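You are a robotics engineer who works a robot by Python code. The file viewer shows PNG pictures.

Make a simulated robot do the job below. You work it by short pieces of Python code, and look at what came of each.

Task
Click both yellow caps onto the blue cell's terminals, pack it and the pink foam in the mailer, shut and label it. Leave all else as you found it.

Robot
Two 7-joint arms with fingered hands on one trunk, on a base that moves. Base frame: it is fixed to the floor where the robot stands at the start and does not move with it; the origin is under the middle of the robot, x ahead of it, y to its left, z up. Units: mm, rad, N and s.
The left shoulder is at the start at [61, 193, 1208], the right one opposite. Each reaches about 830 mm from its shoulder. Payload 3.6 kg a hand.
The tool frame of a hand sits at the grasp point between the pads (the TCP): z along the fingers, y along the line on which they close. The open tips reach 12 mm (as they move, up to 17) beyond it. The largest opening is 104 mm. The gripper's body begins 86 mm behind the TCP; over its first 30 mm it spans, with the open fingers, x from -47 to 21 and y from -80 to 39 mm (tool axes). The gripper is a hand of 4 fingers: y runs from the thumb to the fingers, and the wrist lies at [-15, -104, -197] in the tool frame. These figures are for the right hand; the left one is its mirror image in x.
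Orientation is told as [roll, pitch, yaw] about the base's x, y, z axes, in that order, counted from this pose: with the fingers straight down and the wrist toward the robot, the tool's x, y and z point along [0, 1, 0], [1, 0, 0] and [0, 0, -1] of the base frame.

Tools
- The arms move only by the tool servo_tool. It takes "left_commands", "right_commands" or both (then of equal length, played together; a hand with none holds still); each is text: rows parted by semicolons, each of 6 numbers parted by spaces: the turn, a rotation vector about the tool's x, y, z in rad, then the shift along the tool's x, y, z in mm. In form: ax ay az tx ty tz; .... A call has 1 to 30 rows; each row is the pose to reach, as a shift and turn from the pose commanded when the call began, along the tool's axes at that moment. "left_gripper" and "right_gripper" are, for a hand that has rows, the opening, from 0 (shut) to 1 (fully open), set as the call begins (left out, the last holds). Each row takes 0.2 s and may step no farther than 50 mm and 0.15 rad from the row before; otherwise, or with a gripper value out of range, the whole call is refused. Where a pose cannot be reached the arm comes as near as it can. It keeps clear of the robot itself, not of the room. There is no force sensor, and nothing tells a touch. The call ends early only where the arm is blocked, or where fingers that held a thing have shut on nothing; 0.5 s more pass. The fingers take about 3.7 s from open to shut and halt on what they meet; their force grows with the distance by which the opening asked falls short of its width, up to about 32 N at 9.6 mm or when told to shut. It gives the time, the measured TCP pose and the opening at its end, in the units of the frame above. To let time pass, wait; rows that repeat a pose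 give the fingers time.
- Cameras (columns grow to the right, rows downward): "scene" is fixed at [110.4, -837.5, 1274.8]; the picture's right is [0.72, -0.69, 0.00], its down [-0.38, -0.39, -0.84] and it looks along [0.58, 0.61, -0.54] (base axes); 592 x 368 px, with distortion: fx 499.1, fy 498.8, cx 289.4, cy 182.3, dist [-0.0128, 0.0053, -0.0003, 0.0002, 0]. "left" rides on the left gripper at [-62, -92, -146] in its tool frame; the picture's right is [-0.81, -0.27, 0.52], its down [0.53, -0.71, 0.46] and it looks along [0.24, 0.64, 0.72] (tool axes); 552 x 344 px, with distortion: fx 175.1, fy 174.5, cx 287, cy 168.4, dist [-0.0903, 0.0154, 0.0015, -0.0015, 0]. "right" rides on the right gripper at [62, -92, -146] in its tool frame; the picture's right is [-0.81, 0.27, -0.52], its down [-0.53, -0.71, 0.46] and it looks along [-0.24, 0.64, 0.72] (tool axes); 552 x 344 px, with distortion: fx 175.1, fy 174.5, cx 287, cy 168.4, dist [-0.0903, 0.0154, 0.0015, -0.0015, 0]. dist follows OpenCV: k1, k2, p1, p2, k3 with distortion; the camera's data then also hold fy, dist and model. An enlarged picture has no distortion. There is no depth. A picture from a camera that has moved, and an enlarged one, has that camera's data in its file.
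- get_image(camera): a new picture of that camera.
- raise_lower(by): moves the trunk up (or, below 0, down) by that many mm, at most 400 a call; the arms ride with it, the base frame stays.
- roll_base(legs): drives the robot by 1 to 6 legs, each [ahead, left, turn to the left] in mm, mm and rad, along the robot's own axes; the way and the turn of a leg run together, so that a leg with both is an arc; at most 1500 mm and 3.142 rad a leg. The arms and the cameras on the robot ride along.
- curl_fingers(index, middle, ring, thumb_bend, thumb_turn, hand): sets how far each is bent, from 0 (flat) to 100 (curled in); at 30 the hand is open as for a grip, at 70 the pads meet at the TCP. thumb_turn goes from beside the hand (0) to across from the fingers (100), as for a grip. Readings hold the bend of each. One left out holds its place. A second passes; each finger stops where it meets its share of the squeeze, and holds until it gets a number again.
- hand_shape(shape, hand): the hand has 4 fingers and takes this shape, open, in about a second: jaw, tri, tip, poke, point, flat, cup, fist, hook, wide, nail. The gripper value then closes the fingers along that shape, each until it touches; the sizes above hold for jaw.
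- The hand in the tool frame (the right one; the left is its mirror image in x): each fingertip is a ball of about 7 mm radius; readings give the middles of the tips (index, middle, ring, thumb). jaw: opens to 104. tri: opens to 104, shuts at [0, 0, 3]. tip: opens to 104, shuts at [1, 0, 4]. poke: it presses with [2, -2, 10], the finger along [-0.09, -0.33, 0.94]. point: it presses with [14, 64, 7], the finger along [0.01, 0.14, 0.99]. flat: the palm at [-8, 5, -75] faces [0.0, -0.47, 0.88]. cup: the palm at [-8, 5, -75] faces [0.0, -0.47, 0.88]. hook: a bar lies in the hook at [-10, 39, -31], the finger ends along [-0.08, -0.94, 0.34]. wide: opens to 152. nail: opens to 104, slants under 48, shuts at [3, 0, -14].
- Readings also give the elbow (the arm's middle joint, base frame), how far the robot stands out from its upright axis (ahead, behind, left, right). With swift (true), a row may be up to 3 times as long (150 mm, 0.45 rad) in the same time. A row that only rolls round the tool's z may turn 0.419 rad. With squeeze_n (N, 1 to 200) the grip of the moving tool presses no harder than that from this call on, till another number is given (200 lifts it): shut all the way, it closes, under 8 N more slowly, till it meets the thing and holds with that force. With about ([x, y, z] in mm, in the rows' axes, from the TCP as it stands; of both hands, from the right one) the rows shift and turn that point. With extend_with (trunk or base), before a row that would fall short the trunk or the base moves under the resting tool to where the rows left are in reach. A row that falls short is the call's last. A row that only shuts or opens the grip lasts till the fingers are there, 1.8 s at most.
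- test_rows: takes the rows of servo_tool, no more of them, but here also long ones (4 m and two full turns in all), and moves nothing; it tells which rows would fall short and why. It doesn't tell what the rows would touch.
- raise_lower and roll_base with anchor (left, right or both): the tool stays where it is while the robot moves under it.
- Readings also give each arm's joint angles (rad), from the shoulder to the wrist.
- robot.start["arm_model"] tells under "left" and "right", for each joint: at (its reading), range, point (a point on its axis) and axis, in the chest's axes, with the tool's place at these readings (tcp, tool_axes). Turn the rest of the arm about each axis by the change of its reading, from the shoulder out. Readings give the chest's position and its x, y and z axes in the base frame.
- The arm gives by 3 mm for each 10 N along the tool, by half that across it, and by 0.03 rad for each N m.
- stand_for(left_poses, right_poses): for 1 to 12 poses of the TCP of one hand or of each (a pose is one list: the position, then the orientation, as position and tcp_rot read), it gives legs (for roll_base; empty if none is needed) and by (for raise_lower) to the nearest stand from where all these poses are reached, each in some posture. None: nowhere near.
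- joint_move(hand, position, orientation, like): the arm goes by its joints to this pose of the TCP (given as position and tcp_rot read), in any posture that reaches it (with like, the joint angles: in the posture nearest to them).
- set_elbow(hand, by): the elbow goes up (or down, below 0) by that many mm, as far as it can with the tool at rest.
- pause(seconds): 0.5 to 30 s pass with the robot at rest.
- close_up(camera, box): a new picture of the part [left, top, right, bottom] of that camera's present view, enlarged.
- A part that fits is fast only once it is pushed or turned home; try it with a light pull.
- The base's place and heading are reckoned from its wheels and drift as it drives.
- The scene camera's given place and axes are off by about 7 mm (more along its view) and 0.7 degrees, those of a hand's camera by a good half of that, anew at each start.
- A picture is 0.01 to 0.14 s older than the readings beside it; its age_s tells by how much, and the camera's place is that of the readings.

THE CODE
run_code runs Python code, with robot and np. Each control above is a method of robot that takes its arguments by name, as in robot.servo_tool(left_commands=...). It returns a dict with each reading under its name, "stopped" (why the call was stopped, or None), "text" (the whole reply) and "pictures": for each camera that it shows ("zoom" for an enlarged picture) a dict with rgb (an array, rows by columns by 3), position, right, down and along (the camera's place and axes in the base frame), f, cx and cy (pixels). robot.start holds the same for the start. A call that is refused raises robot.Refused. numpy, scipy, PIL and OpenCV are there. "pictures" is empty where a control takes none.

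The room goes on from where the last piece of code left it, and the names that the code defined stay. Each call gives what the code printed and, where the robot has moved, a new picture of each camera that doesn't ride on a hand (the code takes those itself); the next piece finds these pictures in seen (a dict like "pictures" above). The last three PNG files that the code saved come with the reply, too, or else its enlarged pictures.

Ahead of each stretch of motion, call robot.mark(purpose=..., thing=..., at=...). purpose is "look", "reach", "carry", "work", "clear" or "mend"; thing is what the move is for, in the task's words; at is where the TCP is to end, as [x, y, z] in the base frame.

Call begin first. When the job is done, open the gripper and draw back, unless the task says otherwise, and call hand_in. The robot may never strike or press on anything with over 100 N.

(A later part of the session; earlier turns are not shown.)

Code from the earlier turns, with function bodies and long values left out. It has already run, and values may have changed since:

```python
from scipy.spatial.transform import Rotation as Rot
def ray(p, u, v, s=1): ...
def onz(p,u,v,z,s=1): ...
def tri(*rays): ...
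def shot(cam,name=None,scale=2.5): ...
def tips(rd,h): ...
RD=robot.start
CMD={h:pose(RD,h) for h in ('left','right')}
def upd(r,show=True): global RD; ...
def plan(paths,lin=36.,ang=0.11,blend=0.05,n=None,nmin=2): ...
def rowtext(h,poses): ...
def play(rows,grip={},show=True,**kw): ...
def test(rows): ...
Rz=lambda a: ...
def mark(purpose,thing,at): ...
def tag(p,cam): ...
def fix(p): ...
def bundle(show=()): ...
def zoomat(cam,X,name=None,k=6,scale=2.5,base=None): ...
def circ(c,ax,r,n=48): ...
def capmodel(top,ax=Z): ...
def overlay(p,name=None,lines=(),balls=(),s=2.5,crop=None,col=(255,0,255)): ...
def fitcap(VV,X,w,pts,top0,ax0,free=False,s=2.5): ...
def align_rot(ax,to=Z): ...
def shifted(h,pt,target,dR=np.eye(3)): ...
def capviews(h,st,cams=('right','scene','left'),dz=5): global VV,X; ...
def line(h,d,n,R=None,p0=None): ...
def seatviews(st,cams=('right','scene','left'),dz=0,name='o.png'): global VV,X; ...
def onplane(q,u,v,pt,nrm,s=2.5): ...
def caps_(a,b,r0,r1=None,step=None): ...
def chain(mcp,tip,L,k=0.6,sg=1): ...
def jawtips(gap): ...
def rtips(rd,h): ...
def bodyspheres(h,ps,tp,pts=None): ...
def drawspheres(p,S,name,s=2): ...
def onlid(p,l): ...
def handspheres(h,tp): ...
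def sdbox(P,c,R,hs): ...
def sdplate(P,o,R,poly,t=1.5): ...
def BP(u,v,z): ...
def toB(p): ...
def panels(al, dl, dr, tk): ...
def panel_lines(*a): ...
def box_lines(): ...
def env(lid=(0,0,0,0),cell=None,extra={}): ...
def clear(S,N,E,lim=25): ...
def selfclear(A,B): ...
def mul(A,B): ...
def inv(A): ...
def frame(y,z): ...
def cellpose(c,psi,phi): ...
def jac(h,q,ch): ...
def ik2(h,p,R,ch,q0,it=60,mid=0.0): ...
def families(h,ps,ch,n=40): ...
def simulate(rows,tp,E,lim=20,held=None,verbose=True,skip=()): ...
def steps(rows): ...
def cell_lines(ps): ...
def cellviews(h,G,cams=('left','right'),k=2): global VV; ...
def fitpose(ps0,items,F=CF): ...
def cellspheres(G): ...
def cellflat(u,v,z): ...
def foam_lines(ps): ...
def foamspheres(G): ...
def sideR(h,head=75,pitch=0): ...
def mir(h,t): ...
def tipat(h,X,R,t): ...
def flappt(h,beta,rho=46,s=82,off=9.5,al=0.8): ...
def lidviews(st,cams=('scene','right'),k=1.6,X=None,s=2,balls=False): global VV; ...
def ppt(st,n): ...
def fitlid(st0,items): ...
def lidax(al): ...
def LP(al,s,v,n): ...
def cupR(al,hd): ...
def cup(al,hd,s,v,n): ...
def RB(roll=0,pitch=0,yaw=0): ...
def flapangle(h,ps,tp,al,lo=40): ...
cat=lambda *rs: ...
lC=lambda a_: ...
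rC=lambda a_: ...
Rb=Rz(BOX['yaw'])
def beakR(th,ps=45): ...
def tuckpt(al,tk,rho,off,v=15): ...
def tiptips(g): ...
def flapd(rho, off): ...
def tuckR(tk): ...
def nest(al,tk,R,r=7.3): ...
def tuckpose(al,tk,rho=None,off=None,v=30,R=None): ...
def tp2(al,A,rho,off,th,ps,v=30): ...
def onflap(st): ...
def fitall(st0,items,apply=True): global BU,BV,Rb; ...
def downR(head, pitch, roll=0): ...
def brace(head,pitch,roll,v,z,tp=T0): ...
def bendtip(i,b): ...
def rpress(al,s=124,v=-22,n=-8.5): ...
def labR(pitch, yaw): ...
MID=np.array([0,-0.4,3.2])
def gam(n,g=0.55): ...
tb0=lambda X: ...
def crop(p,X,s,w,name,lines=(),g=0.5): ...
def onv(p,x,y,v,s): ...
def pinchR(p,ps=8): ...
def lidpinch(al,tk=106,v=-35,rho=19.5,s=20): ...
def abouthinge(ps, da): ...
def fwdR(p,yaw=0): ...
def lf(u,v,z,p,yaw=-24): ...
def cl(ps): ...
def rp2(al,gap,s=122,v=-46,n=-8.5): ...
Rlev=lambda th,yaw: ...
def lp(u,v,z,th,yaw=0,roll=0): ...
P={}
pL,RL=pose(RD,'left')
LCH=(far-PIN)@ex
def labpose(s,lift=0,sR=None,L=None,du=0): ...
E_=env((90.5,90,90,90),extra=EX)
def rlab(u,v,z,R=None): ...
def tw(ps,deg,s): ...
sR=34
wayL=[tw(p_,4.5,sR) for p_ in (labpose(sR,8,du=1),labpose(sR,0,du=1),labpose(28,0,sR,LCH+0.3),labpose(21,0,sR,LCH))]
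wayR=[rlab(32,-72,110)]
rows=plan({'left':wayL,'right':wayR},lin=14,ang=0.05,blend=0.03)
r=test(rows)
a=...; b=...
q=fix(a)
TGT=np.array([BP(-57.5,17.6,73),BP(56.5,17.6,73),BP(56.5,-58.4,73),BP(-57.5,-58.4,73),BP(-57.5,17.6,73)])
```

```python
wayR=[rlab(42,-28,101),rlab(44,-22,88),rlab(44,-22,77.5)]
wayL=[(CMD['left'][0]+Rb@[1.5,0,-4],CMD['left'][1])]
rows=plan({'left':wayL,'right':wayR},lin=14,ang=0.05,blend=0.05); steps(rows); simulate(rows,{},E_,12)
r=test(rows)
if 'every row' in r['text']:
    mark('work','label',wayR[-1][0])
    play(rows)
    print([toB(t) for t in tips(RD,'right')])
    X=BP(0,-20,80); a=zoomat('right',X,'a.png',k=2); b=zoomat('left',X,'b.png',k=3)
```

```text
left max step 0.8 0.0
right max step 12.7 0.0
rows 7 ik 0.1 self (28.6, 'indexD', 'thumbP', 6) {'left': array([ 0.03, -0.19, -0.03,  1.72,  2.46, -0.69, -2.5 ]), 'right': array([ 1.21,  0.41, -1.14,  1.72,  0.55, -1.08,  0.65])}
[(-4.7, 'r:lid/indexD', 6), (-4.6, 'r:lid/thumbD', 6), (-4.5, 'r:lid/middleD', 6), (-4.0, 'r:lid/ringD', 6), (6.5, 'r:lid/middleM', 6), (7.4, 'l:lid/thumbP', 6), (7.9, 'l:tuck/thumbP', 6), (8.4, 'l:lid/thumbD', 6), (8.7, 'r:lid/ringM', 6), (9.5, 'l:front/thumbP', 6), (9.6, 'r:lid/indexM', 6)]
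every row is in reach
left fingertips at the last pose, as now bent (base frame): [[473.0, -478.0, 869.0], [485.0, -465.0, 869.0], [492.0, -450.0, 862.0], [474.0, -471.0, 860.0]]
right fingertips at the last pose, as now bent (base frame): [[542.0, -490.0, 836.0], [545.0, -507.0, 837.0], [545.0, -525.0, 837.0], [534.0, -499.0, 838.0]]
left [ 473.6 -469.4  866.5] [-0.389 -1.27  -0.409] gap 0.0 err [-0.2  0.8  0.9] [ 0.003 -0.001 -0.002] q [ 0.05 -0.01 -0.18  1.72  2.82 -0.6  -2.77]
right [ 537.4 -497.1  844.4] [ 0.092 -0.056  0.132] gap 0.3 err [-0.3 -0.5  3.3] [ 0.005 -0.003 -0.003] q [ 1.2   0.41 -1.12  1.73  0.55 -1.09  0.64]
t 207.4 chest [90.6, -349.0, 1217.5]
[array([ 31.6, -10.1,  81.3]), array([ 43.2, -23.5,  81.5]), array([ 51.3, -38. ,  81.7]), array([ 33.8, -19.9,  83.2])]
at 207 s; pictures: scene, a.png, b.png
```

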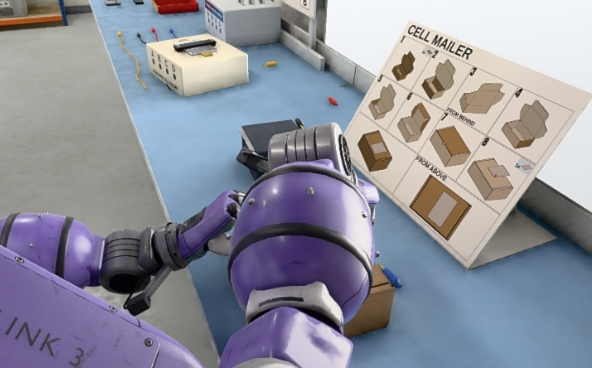

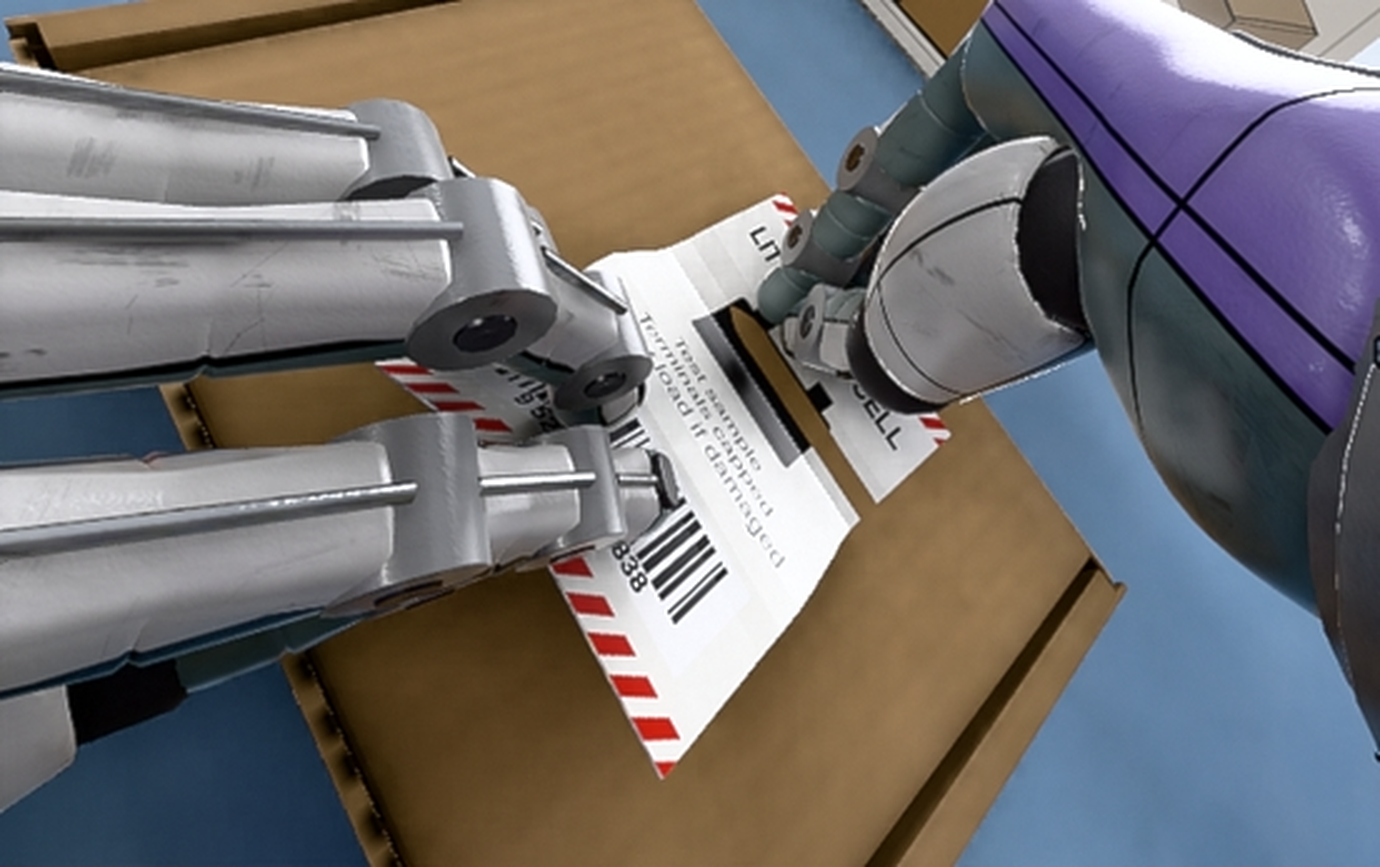

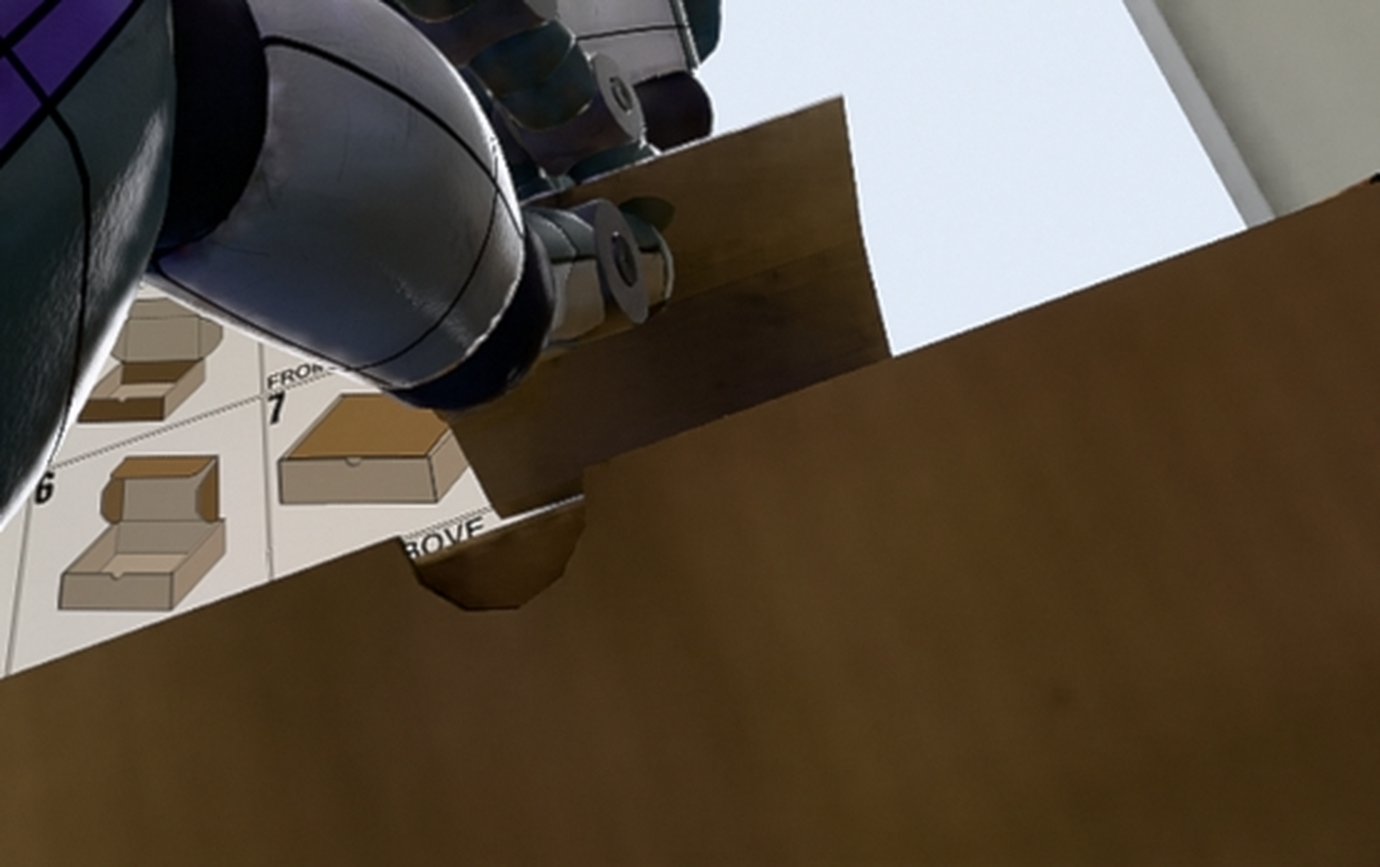

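```python
p0,R0=CMD['left']
Lr=[(p0+Rb@d,R0) for d in ([0.5,0,1.5],[1,0,3.5],[1.5,0,5.5],[1,0,6.5],[-4,1,7],[-13,4,7.5],[-26,10,8.5],[-40,22,10],[-50,36,11],[-54,44,11.5])]
rows={'left':Lr}; simulate(rows,{'left':jawtips(15)},E_,10); r=test(rows)
if 'every row' in r['text']:
    mark('clear','label',Lr[-1][0])
    play(rows,grip={'left':16/152})
    X=BP(0,-20,80); a=zoomat('right',X,'a.png',k=2); b=zoomat('left',BP(-40,-20,80),'b.png',k=3)
```

```text
rows 10 ik 0.0 self (20.4, 'indexD', 'thumbM', 2) {'left': array([-0.13, -0.16,  0.07,  1.88,  2.42, -0.77, -2.37])}
[(3.2, 'l:lid/thumbP', 0), (4.2, 'l:lid/thumbD', 0), (4.5, 'l:tuck/thumbP', 0), (6.4, 'l:front/thumbP', 0), (7.9, 'l:tuck/thumbD', 0)]
every row is in reach
left fingertips at the last pose, as now bent (base frame): [[444.0, -415.0, 881.0], [456.0, -402.0, 880.0], [462.0, -387.0, 873.0], [444.0, -408.0, 872.0]]
left [ 446.8 -407.3  876.6] [-0.383 -1.268 -0.412] gap 16.0 err [ 2.3 -0.3 -0.5] [ 0.005 -0.     0.001] q [-0.14 -0.02 -0.04  1.88  2.65 -0.68 -2.55]
right [ 536.7 -496.9  845. ] [ 0.092 -0.057  0.133] gap 0.3 err [-1.  -0.3  3.9] [ 0.005 -0.004 -0.002] q [ 1.2   0.41 -1.12  1.73  0.55 -1.09  0.64]
t 209.9 chest [90.2, -350.1, 1217.9]
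at 210 s; pictures: scene, a.png, b.png
```

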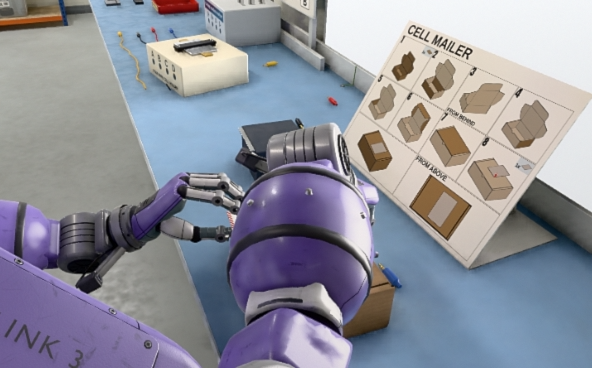

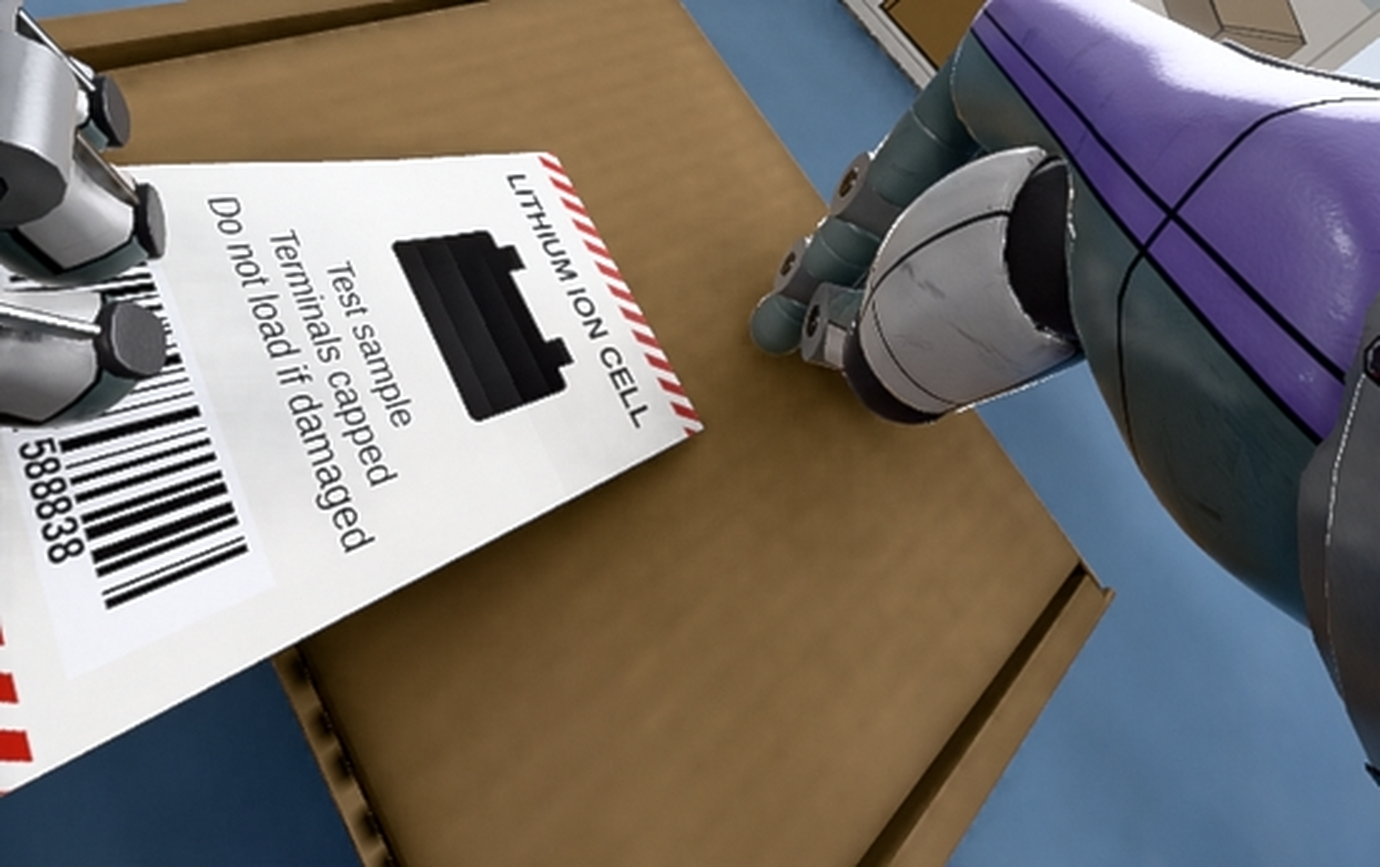

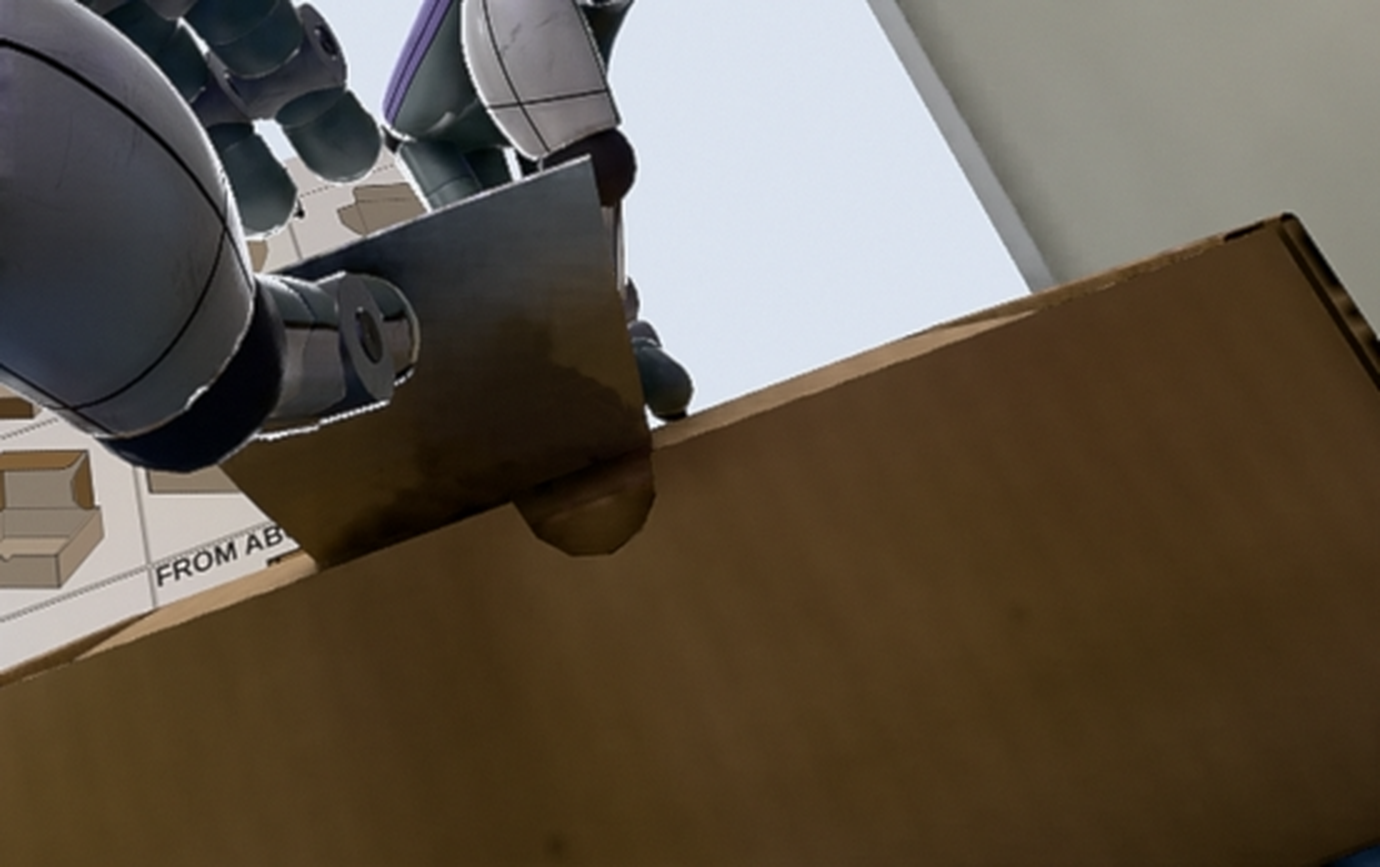

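```python
q=fix(a); A_=a
print('boxBR',toB(onz(q,1114,593,832,2.5)),'hinge',toB(onz(q,760,110,833,2.5)),toB(onz(q,1040,500,833,2.5)))
for n,xy in dict(BL=(556,153),BR=(703,428)).items(): print(n,toB(onz(q,*xy,832,2.5)))
print(RD['left_fingertips'],[toB(t) for t in tips(RD,'left')])
th=tips(RD,'left')[3]
b=zoomat('left',th,'a.png',k=6); gam('a.png',0.6)
c=zoomat('scene',th,'b.png',k=6)
a=shot('right','c.png')
```

```text
boxBR [  73.4 -115.7   72. ] hinge [71.2 44.4 73. ] [ 70.6 -87.3  73. ]
BL [ 7.2 51.7 72. ]
BR [  1.5 -23.8  72. ]
[[-6.1, 14.7, 4.1], [10.7, 14.8, 3.9], [26.8, 15.6, 0.1], [0.0, -15.1, 2.4]] [array([-81.8,  16.3, 130.2]), array([-76.6,  32.2, 128.5]), array([-74.7,  48.6, 128.5]), array([-90.3,  22.2, 101.5])]
at 210 s; pictures: a.png, b.png, c.png
```

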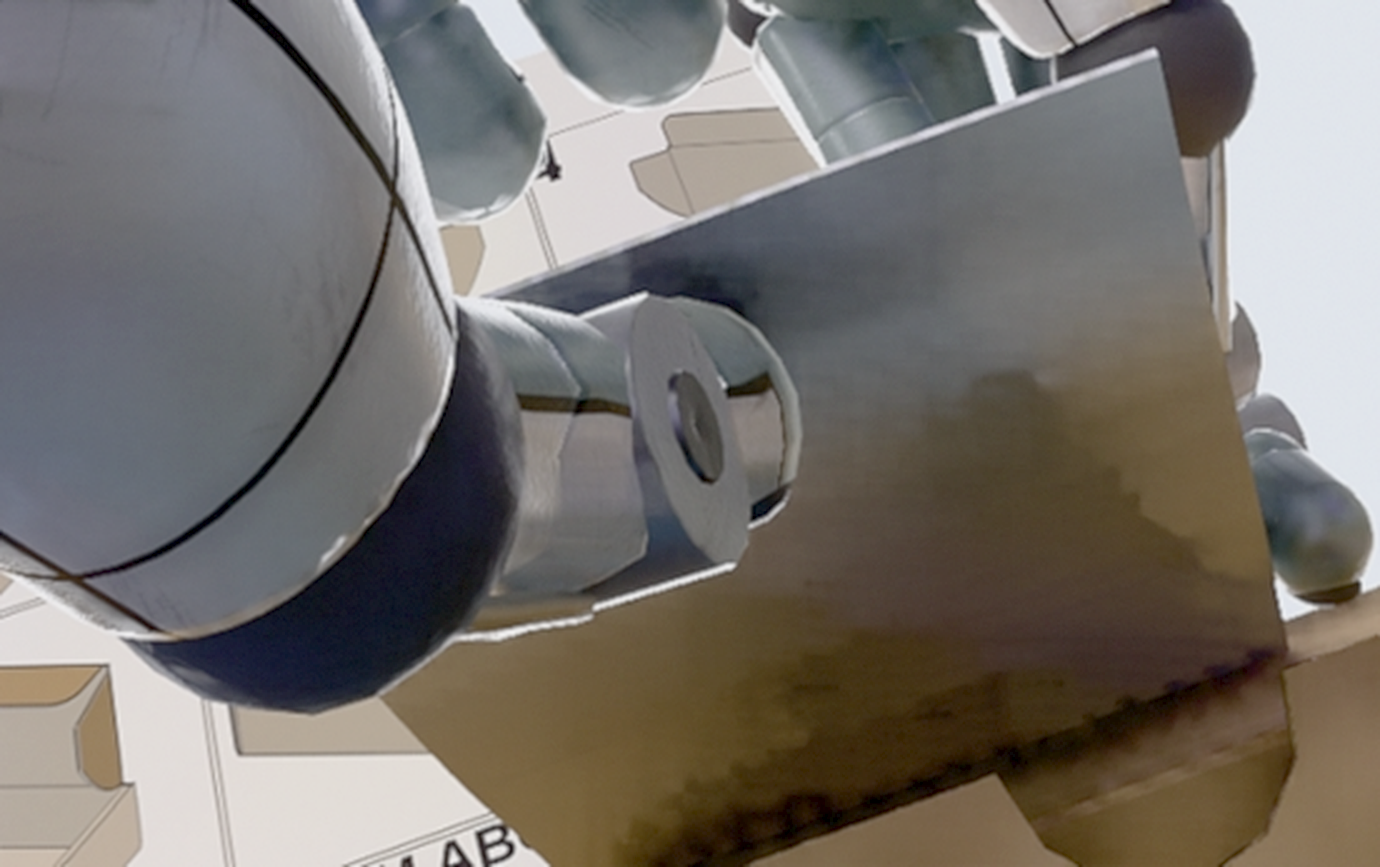

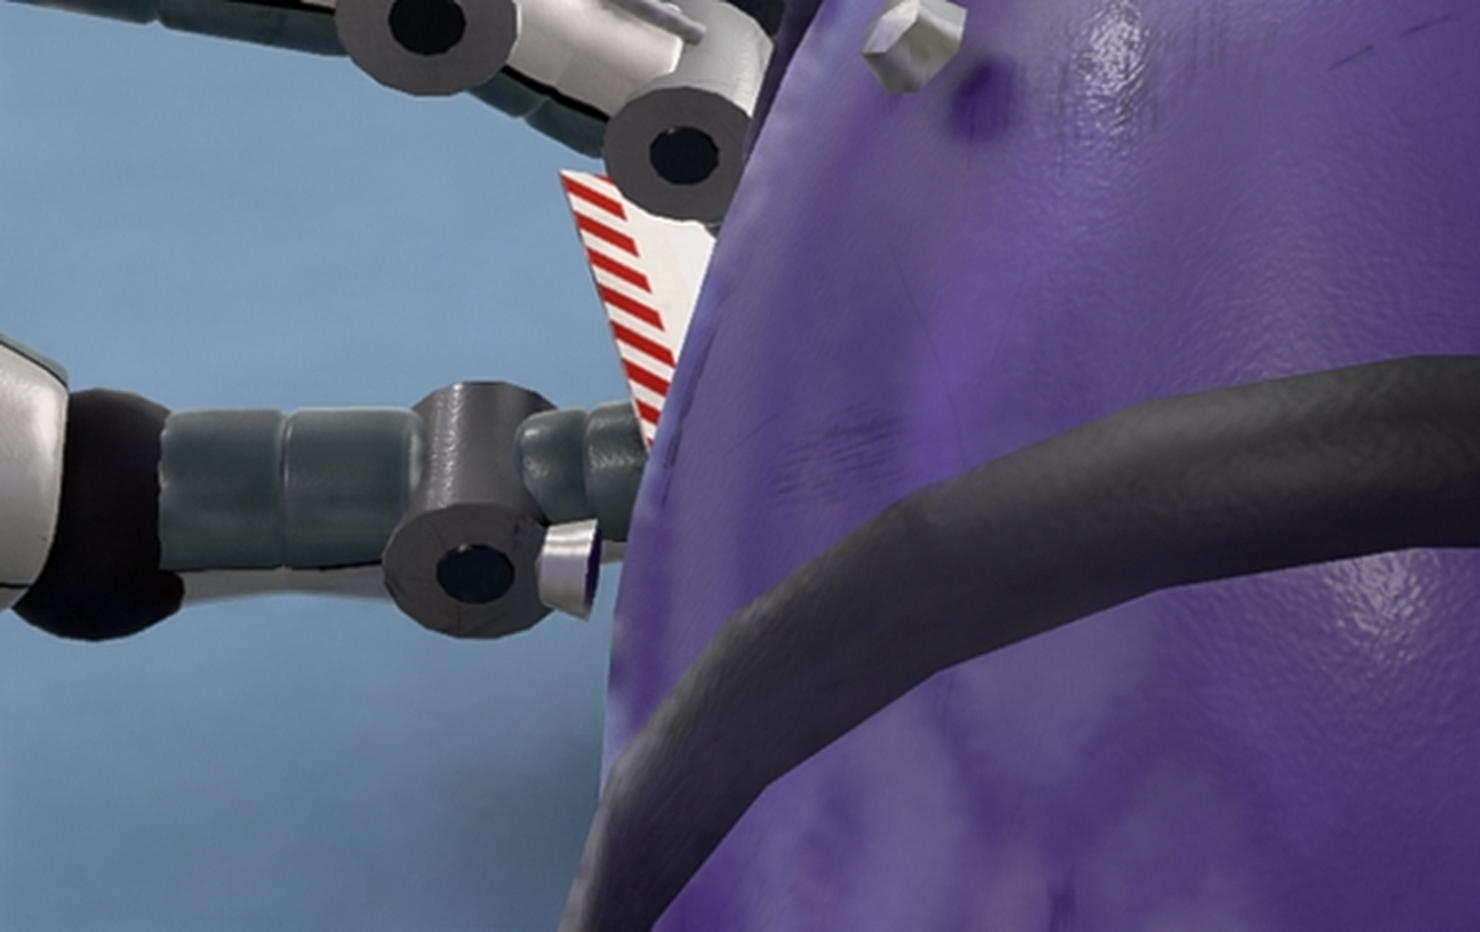

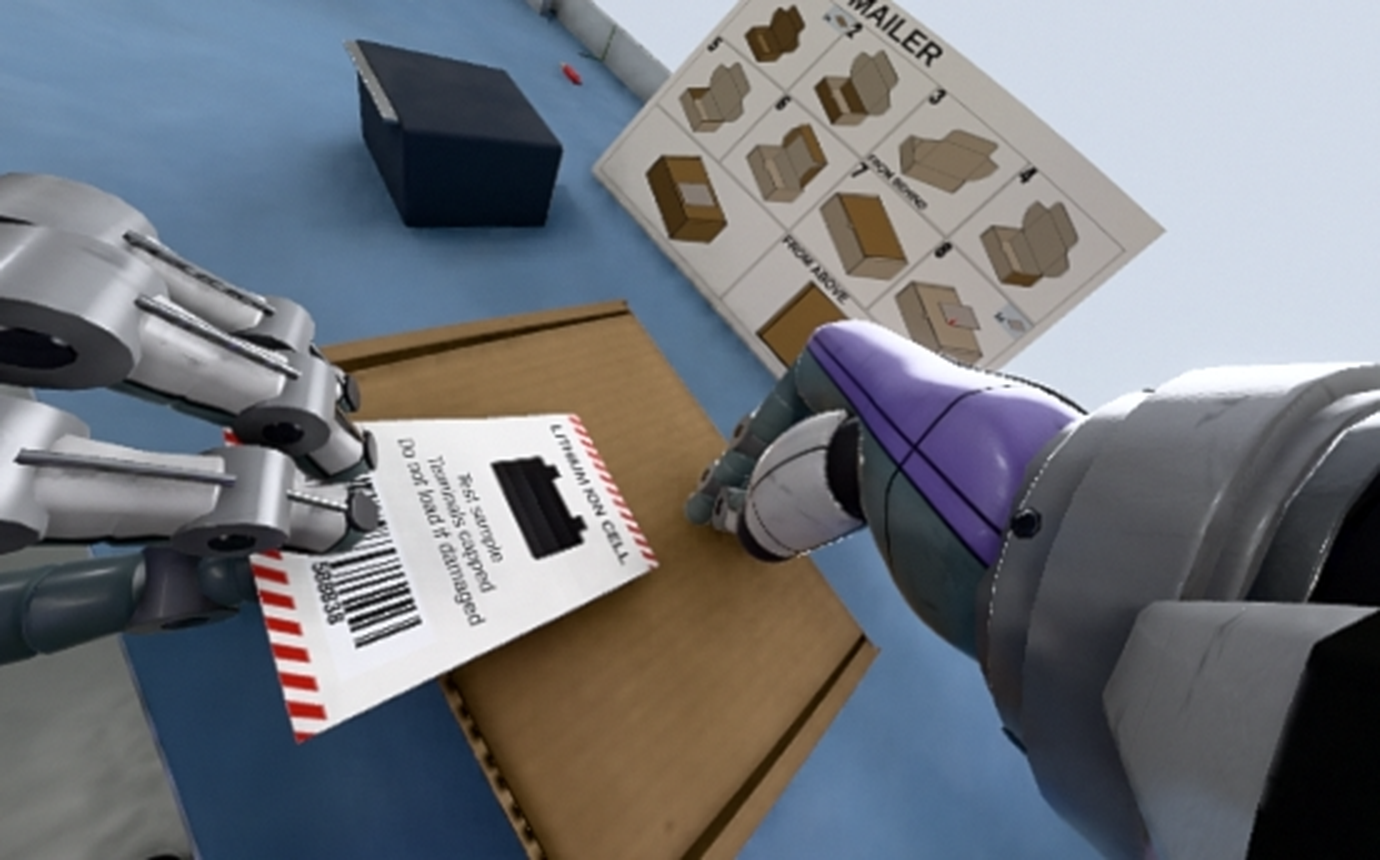

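```python
TL=rtips(RD,'left'); TT=mir('left',TL[3]); RL0=Rz(np.radians(3))@CMD['left'][1]
def lth(u,v,z,R=None): R=RL0 if R is None else R; return (BP(u,v,z)-R@TT,R)
RFL=downR(75,75,0)
wayL=[lth(-84,17,121,CMD['left'][1]),lth(-38,-20,124)]
wayR=[(CMD['right'][0]+Rb@[0,-8,16],CMD['right'][1]),(BP(8,-120,98),RFL)]
rows=plan({'left':wayL,'right':wayR},lin=25,ang=0.11,blend=0.06); steps(rows); simulate(rows,{},E_,10)
r=test(rows)
if 'every row' in r['text']:
    mark('mend','label (stuck to the thumb; bring it back to its place)',wayL[-1][0])
    r=play(rows)
    if not r.get('stopped'):
        r=robot.hand_shape(shape='flat',hand='right'); upd(r,False); print(RD['right_bend'],RD['right_fingertips'],[toB(t) for t in tips(RD,'right')])
    X=BP(0,-20,95); a=zoomat('right',X,'a.png',k=2); b=zoomat('left',X,'b.png',k=2.5)
```

```text
left max step 10.1 0.009
right max step 13.6 0.103
rows 10 ik 0.1 self (75.7, 'indexD', 'indexP', 7) {'left': array([-0.01, -0.3 ,  0.02,  1.86,  2.27, -0.65, -2.37]), 'right': array([ 1.24,  0.82, -1.15,  1.74,  1.59, -0.71, -0.7 ])}
[(2.1, 'r:lid/middleD', 0), (2.2, 'r:lid/ringD', 0), (2.4, 'r:lid/indexD', 0), (4.7, 'r:lid/thumbD', 0)]
left hand would fall short: row 8, 9, 10 (row 8: the arm would meet the robot's body; short by 9.0 mm and 0.0 rad; another posture of the arm reaches the last pose; with extend_with the robot looks for a place from which the rows are in reach)
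left fingertips at the last pose, as now bent (base frame): [[478.0, -476.0, 913.0], [490.0, -464.0, 911.0], [497.0, -449.0, 910.0], [473.0, -468.0, 883.0]]
right fingertips at the last pose, as now bent (base frame): [[465.0, -575.0, 854.0], [485.0, -582.0, 856.0], [493.0, -594.0, 858.0], [475.0, -579.0, 859.0]]
at 210 s; pictures: scene
```

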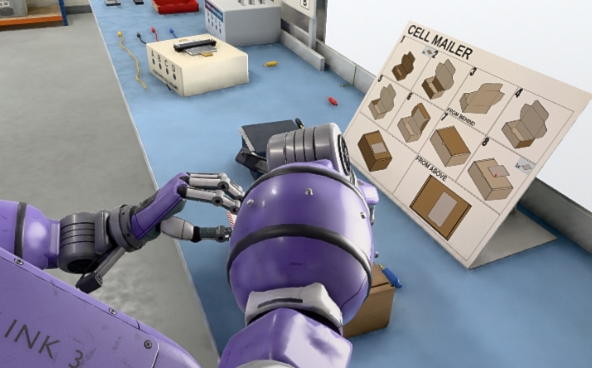

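```python
RL0=CMD['left'][1]
wayL=[lth(-84,17,121),lth(-38,-18,124)]
rows=plan({'left':wayL,'right':wayR},lin=25,ang=0.11,blend=0.06); steps(rows)
r=test(rows)
if 'every row' in r['text']:
    mark('mend','label (stuck to the thumb; bring it back to its place)',wayL[-1][0])
    r=play(rows)
    if not r.get('stopped'):
        r=robot.hand_shape(shape='flat',hand='right'); upd(r,False); print(RD['right_bend'],RD['right_fingertips'],[toB(t) for t in tips(RD,'right')])
    X=BP(0,-20,95); a=zoomat('right',X,'a.png',k=2); b=zoomat('left',X,'b.png',k=2.5)
```

```text
left max step 9.9 0.0
right max step 13.6 0.103
every row is in reach
left fingertips at the last pose, as now bent (base frame): [[479.0, -475.0, 913.0], [491.0, -463.0, 911.0], [499.0, -449.0, 910.0], [474.0, -466.0, 883.0]]
right fingertips at the last pose, as now bent (base frame): [[465.0, -575.0, 854.0], [485.0, -582.0, 856.0], [493.0, -594.0, 858.0], [475.0, -579.0, 859.0]]
left [ 477.7 -466.7  899. ] [-0.387 -1.268 -0.41 ] gap 15.4 err [ 1.5 -0.4 -0.1] [ 0.004  0.    -0.001] q [ 0.02 -0.02 -0.18  1.86  2.73 -0.5  -2.67]
right [ 470.6 -578.3  857.9] [ 0.006 -0.266  0.855] gap 0.3 err [ 0.3 -0.2 -0.1] [0.007 0.002 0.001] q [ 1.24  0.83 -1.16  1.73  1.62 -0.7  -0.72]
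t 212.7 chest [90.5, -349.6, 1218.0]
[0.0, 4.0, 4.0, 75.0, 42.0] [[14.5, 94.7, -23.4], [-10.5, 102.1, -15.3], [-32.9, 93.7, -19.8], [42.8, 54.1, -45.8]] [array([ 16.8, -33.8, 145.7]), array([ 43.3, -31.3, 139.8]), array([ 62.6, -46.1, 141.8]), array([-22.1, -70.1, 156.8])]
at 214 s; pictures: scene, a.png, b.png
```

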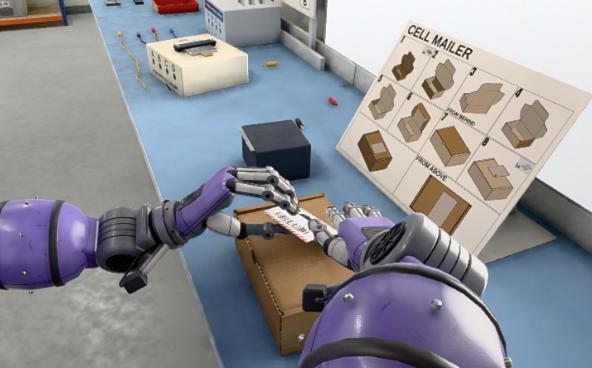

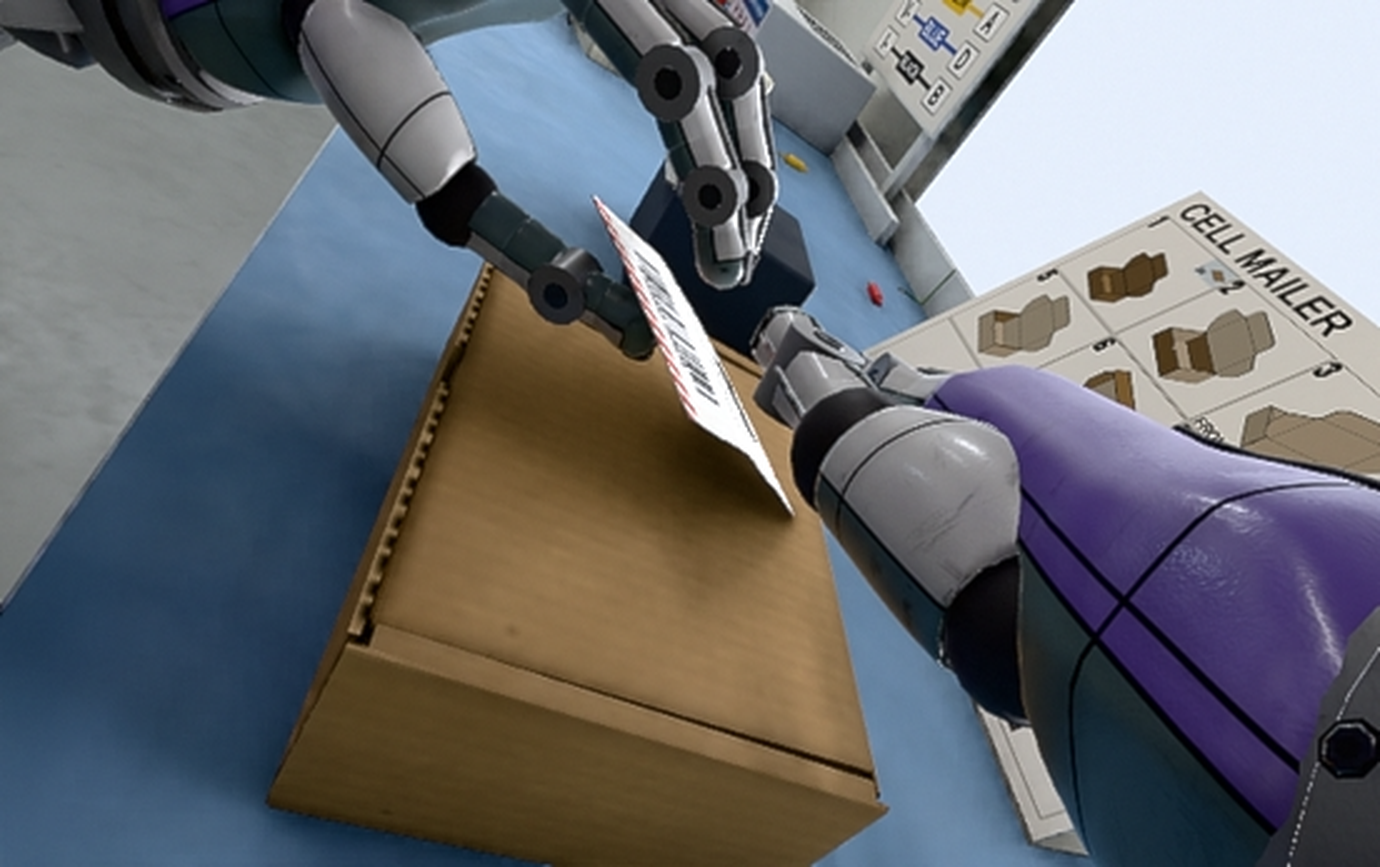

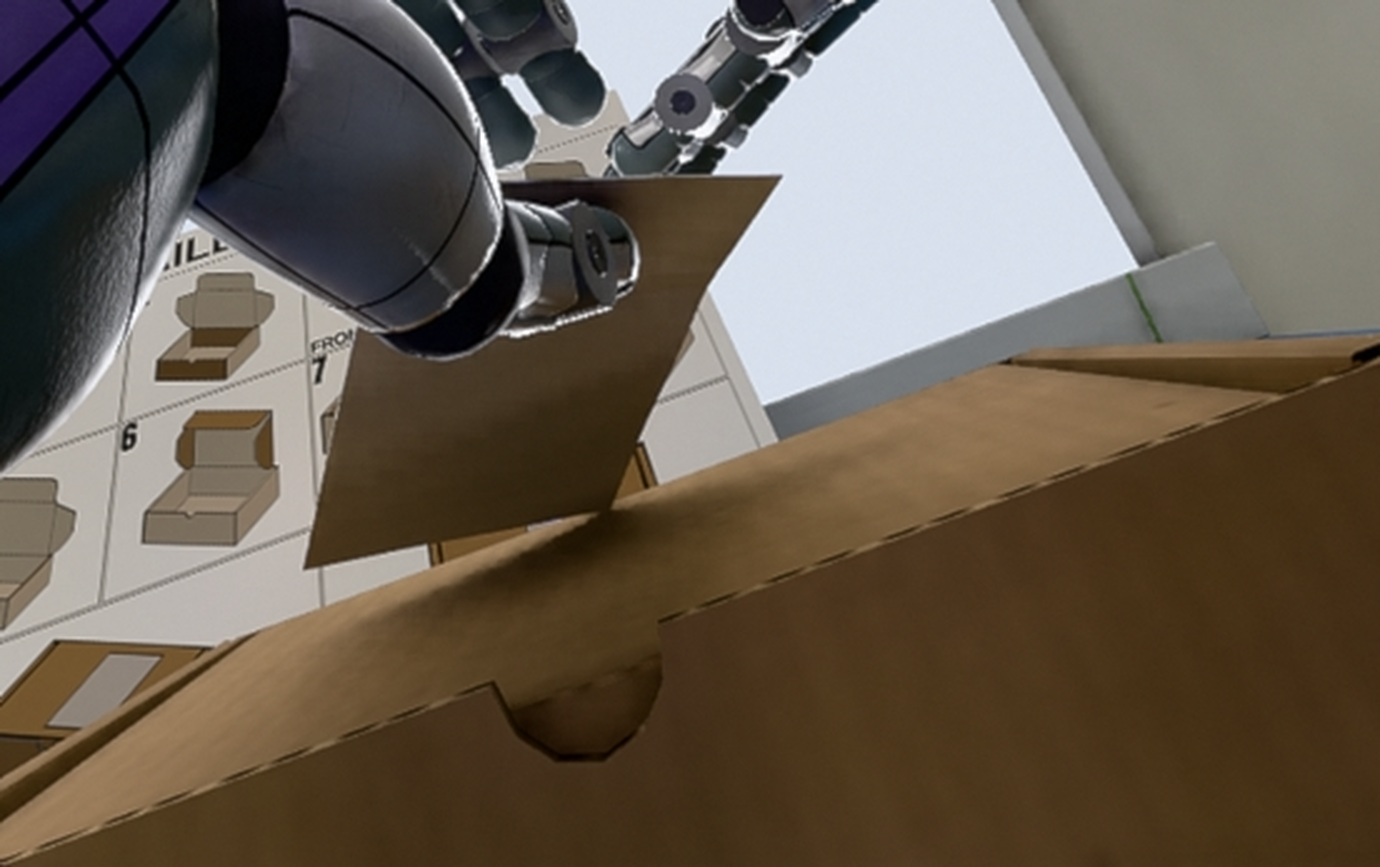

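```python
for n,(ra,lb) in dict(FR=((690,418),(781,176)),BR=((794,517),(610,511))).items():
    x,e_=tri(ray(fix(a),*ra,2.5),ray(fix(b),*lb,2.5)); P[n]=x; print(n,toB(x),e_)
print([toB(t) for t in tips(RD,'left')])
B_=b; A_=a
c=zoomat('scene',BP(-15,-5,115),'c.png',k=6); d=zoomat('right',tips(RD,'left')[3],'a.png',k=6)
```

```text
FR [-22.6 -55.8 124.7] [1.1, 1.1]
BR [58.3  4.1 73. ] [0.7, 0.7]
[array([-28.4, -23.5, 152.6]), array([-23.2,  -7.6, 150.8]), array([-21.2,   8.8, 150.8]), array([-37. , -18.5, 122.4])]
at 214 s; pictures: c.png, a.png
```

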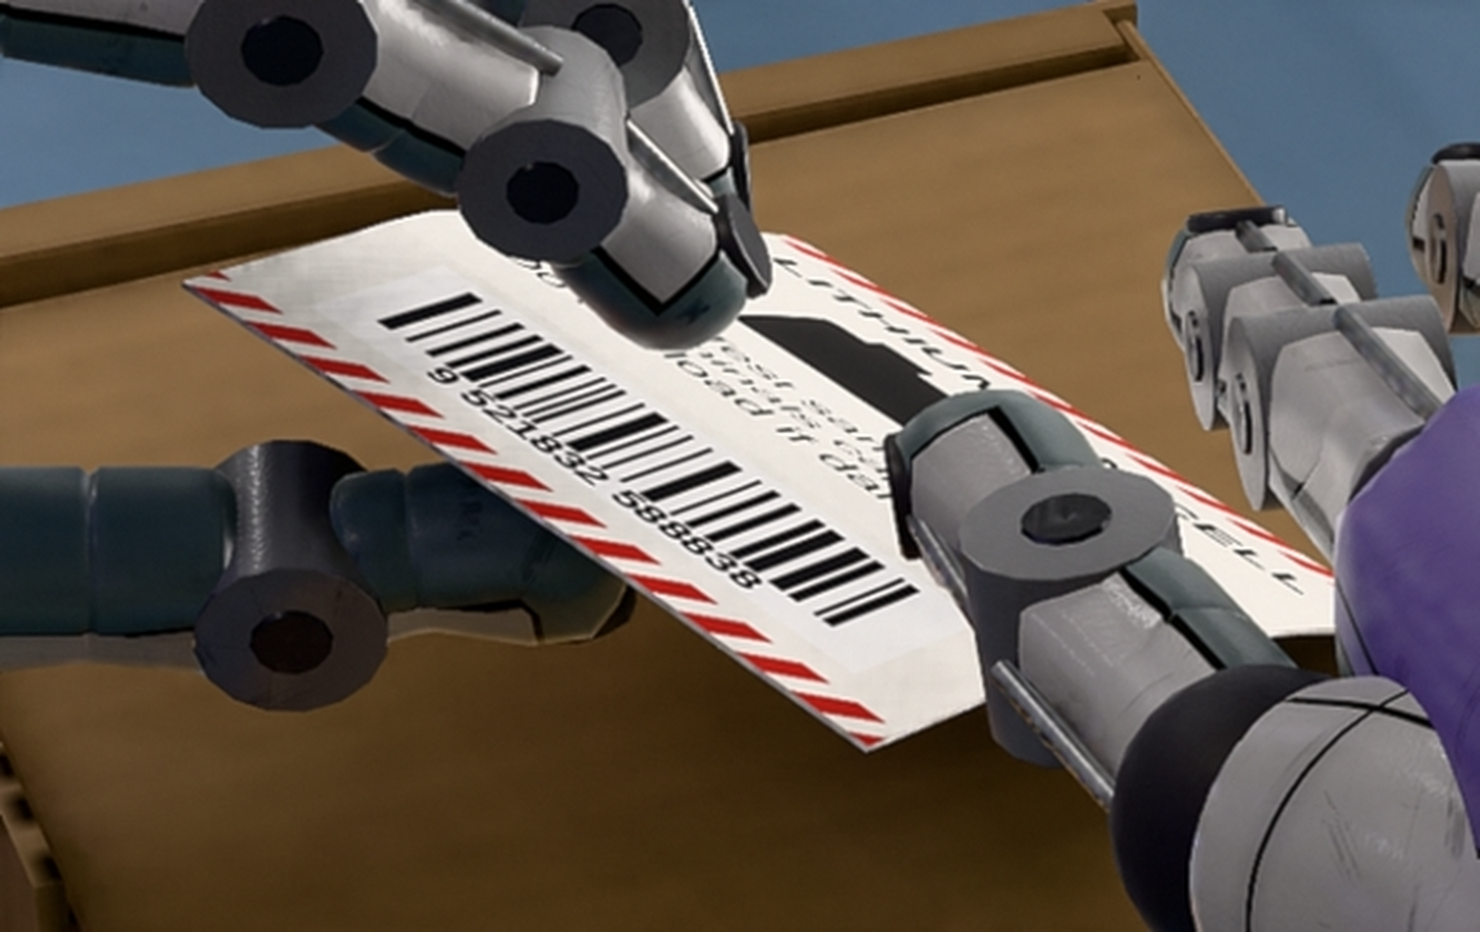

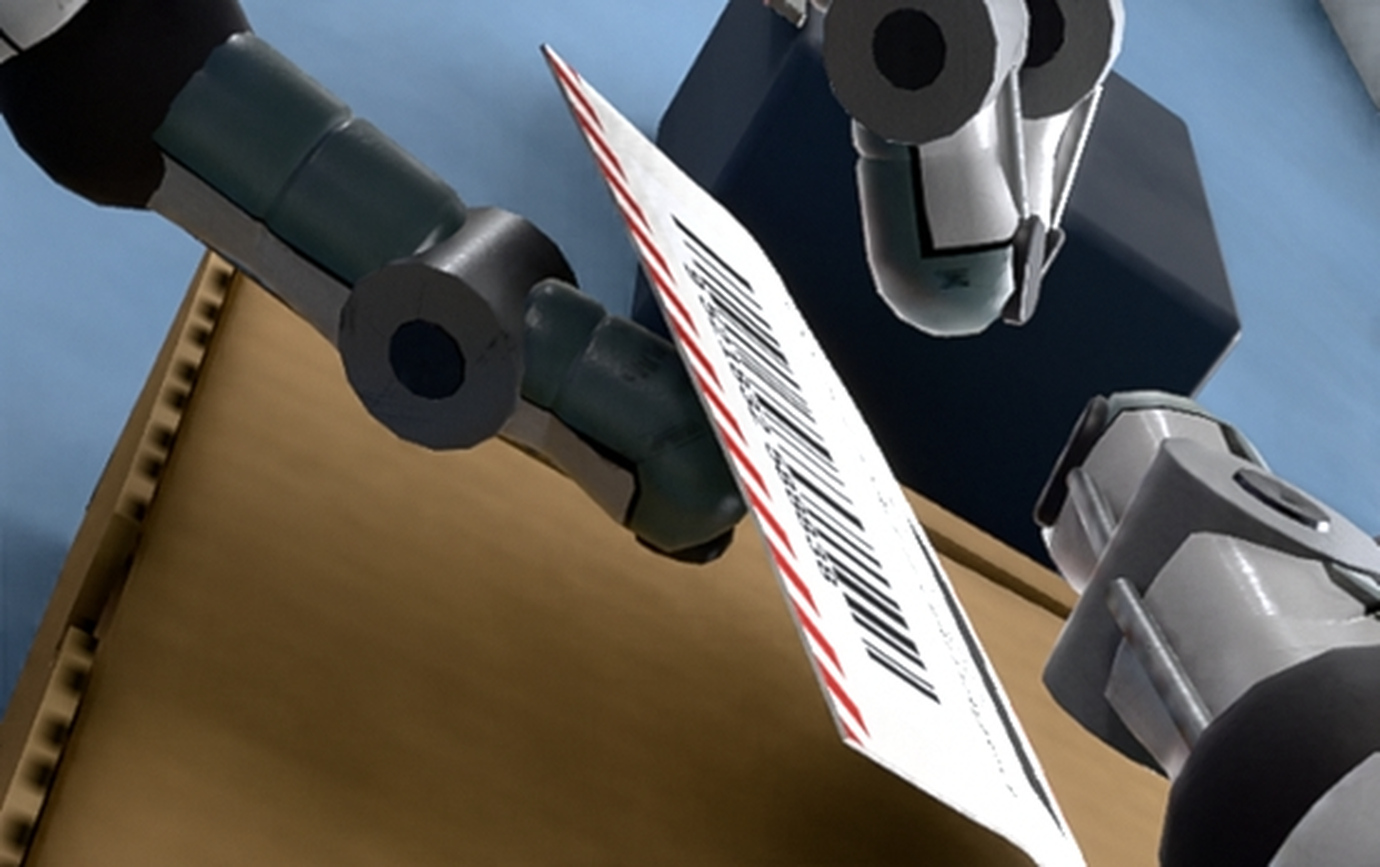

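```python
x,e_=tri(ray(fix(c),183,283,2.5),ray(fix(d),544,45,2.5)); print('FL',toB(x),e_)
x,e_=tri(ray(fix(c),793,235,2.5),ray(fix(B_),305,568,2.5)); print('BL',toB(x),e_)
p0,R0=CMD['left']
mark('mend','label (pinch it again)',p0)
play({'left':[(p0,R0)]},grip={'left':0.0},squeeze_n=9)
print(RD['left_fingertips'],[toB(t) for t in tips(RD,'left')])
X=BP(0,-10,100); a=zoomat('right',X,'a.png',k=2.5); b=zoomat('left',X,'b.png',k=2.5); c=zoomat('scene',BP(-15,-5,115),'c.png',k=5)
```

```text
FL [-61.9   8.  137.4] [0.3, 0.3]
BL [17.4 66.1 86.6] [0.8, 0.8]
left [ 477.4 -466.5  899. ] [-0.386 -1.267 -0.411] gap 3.9 err [ 1.2 -0.2 -0.1] [ 0.005  0.001 -0.001] q [ 0.02 -0.02 -0.18  1.86  2.73 -0.5  -2.67]
right [ 470.8 -578.3  858. ] [ 0.006 -0.264  0.855] gap 0.3 err [ 0.5 -0.2  0. ] [0.005 0.003 0.001] q [ 1.25  0.82 -1.16  1.73  1.61 -0.7  -0.72]
t 215.4 chest [90.5, -349.6, 1218.0]
[[-5.7, 2.8, 2.8], [11.4, 5.4, 2.6], [27.1, 1.2, 0.0], [0.1, -7.8, 2.1]] [array([-33. , -22.9, 141.5]), array([-26.9,  -6.7, 142.1]), array([-25.5,   8.9, 137.1]), array([-34.9, -17.3, 131. ])]
at 215 s; pictures: scene, a.png, b.png, c.png
```

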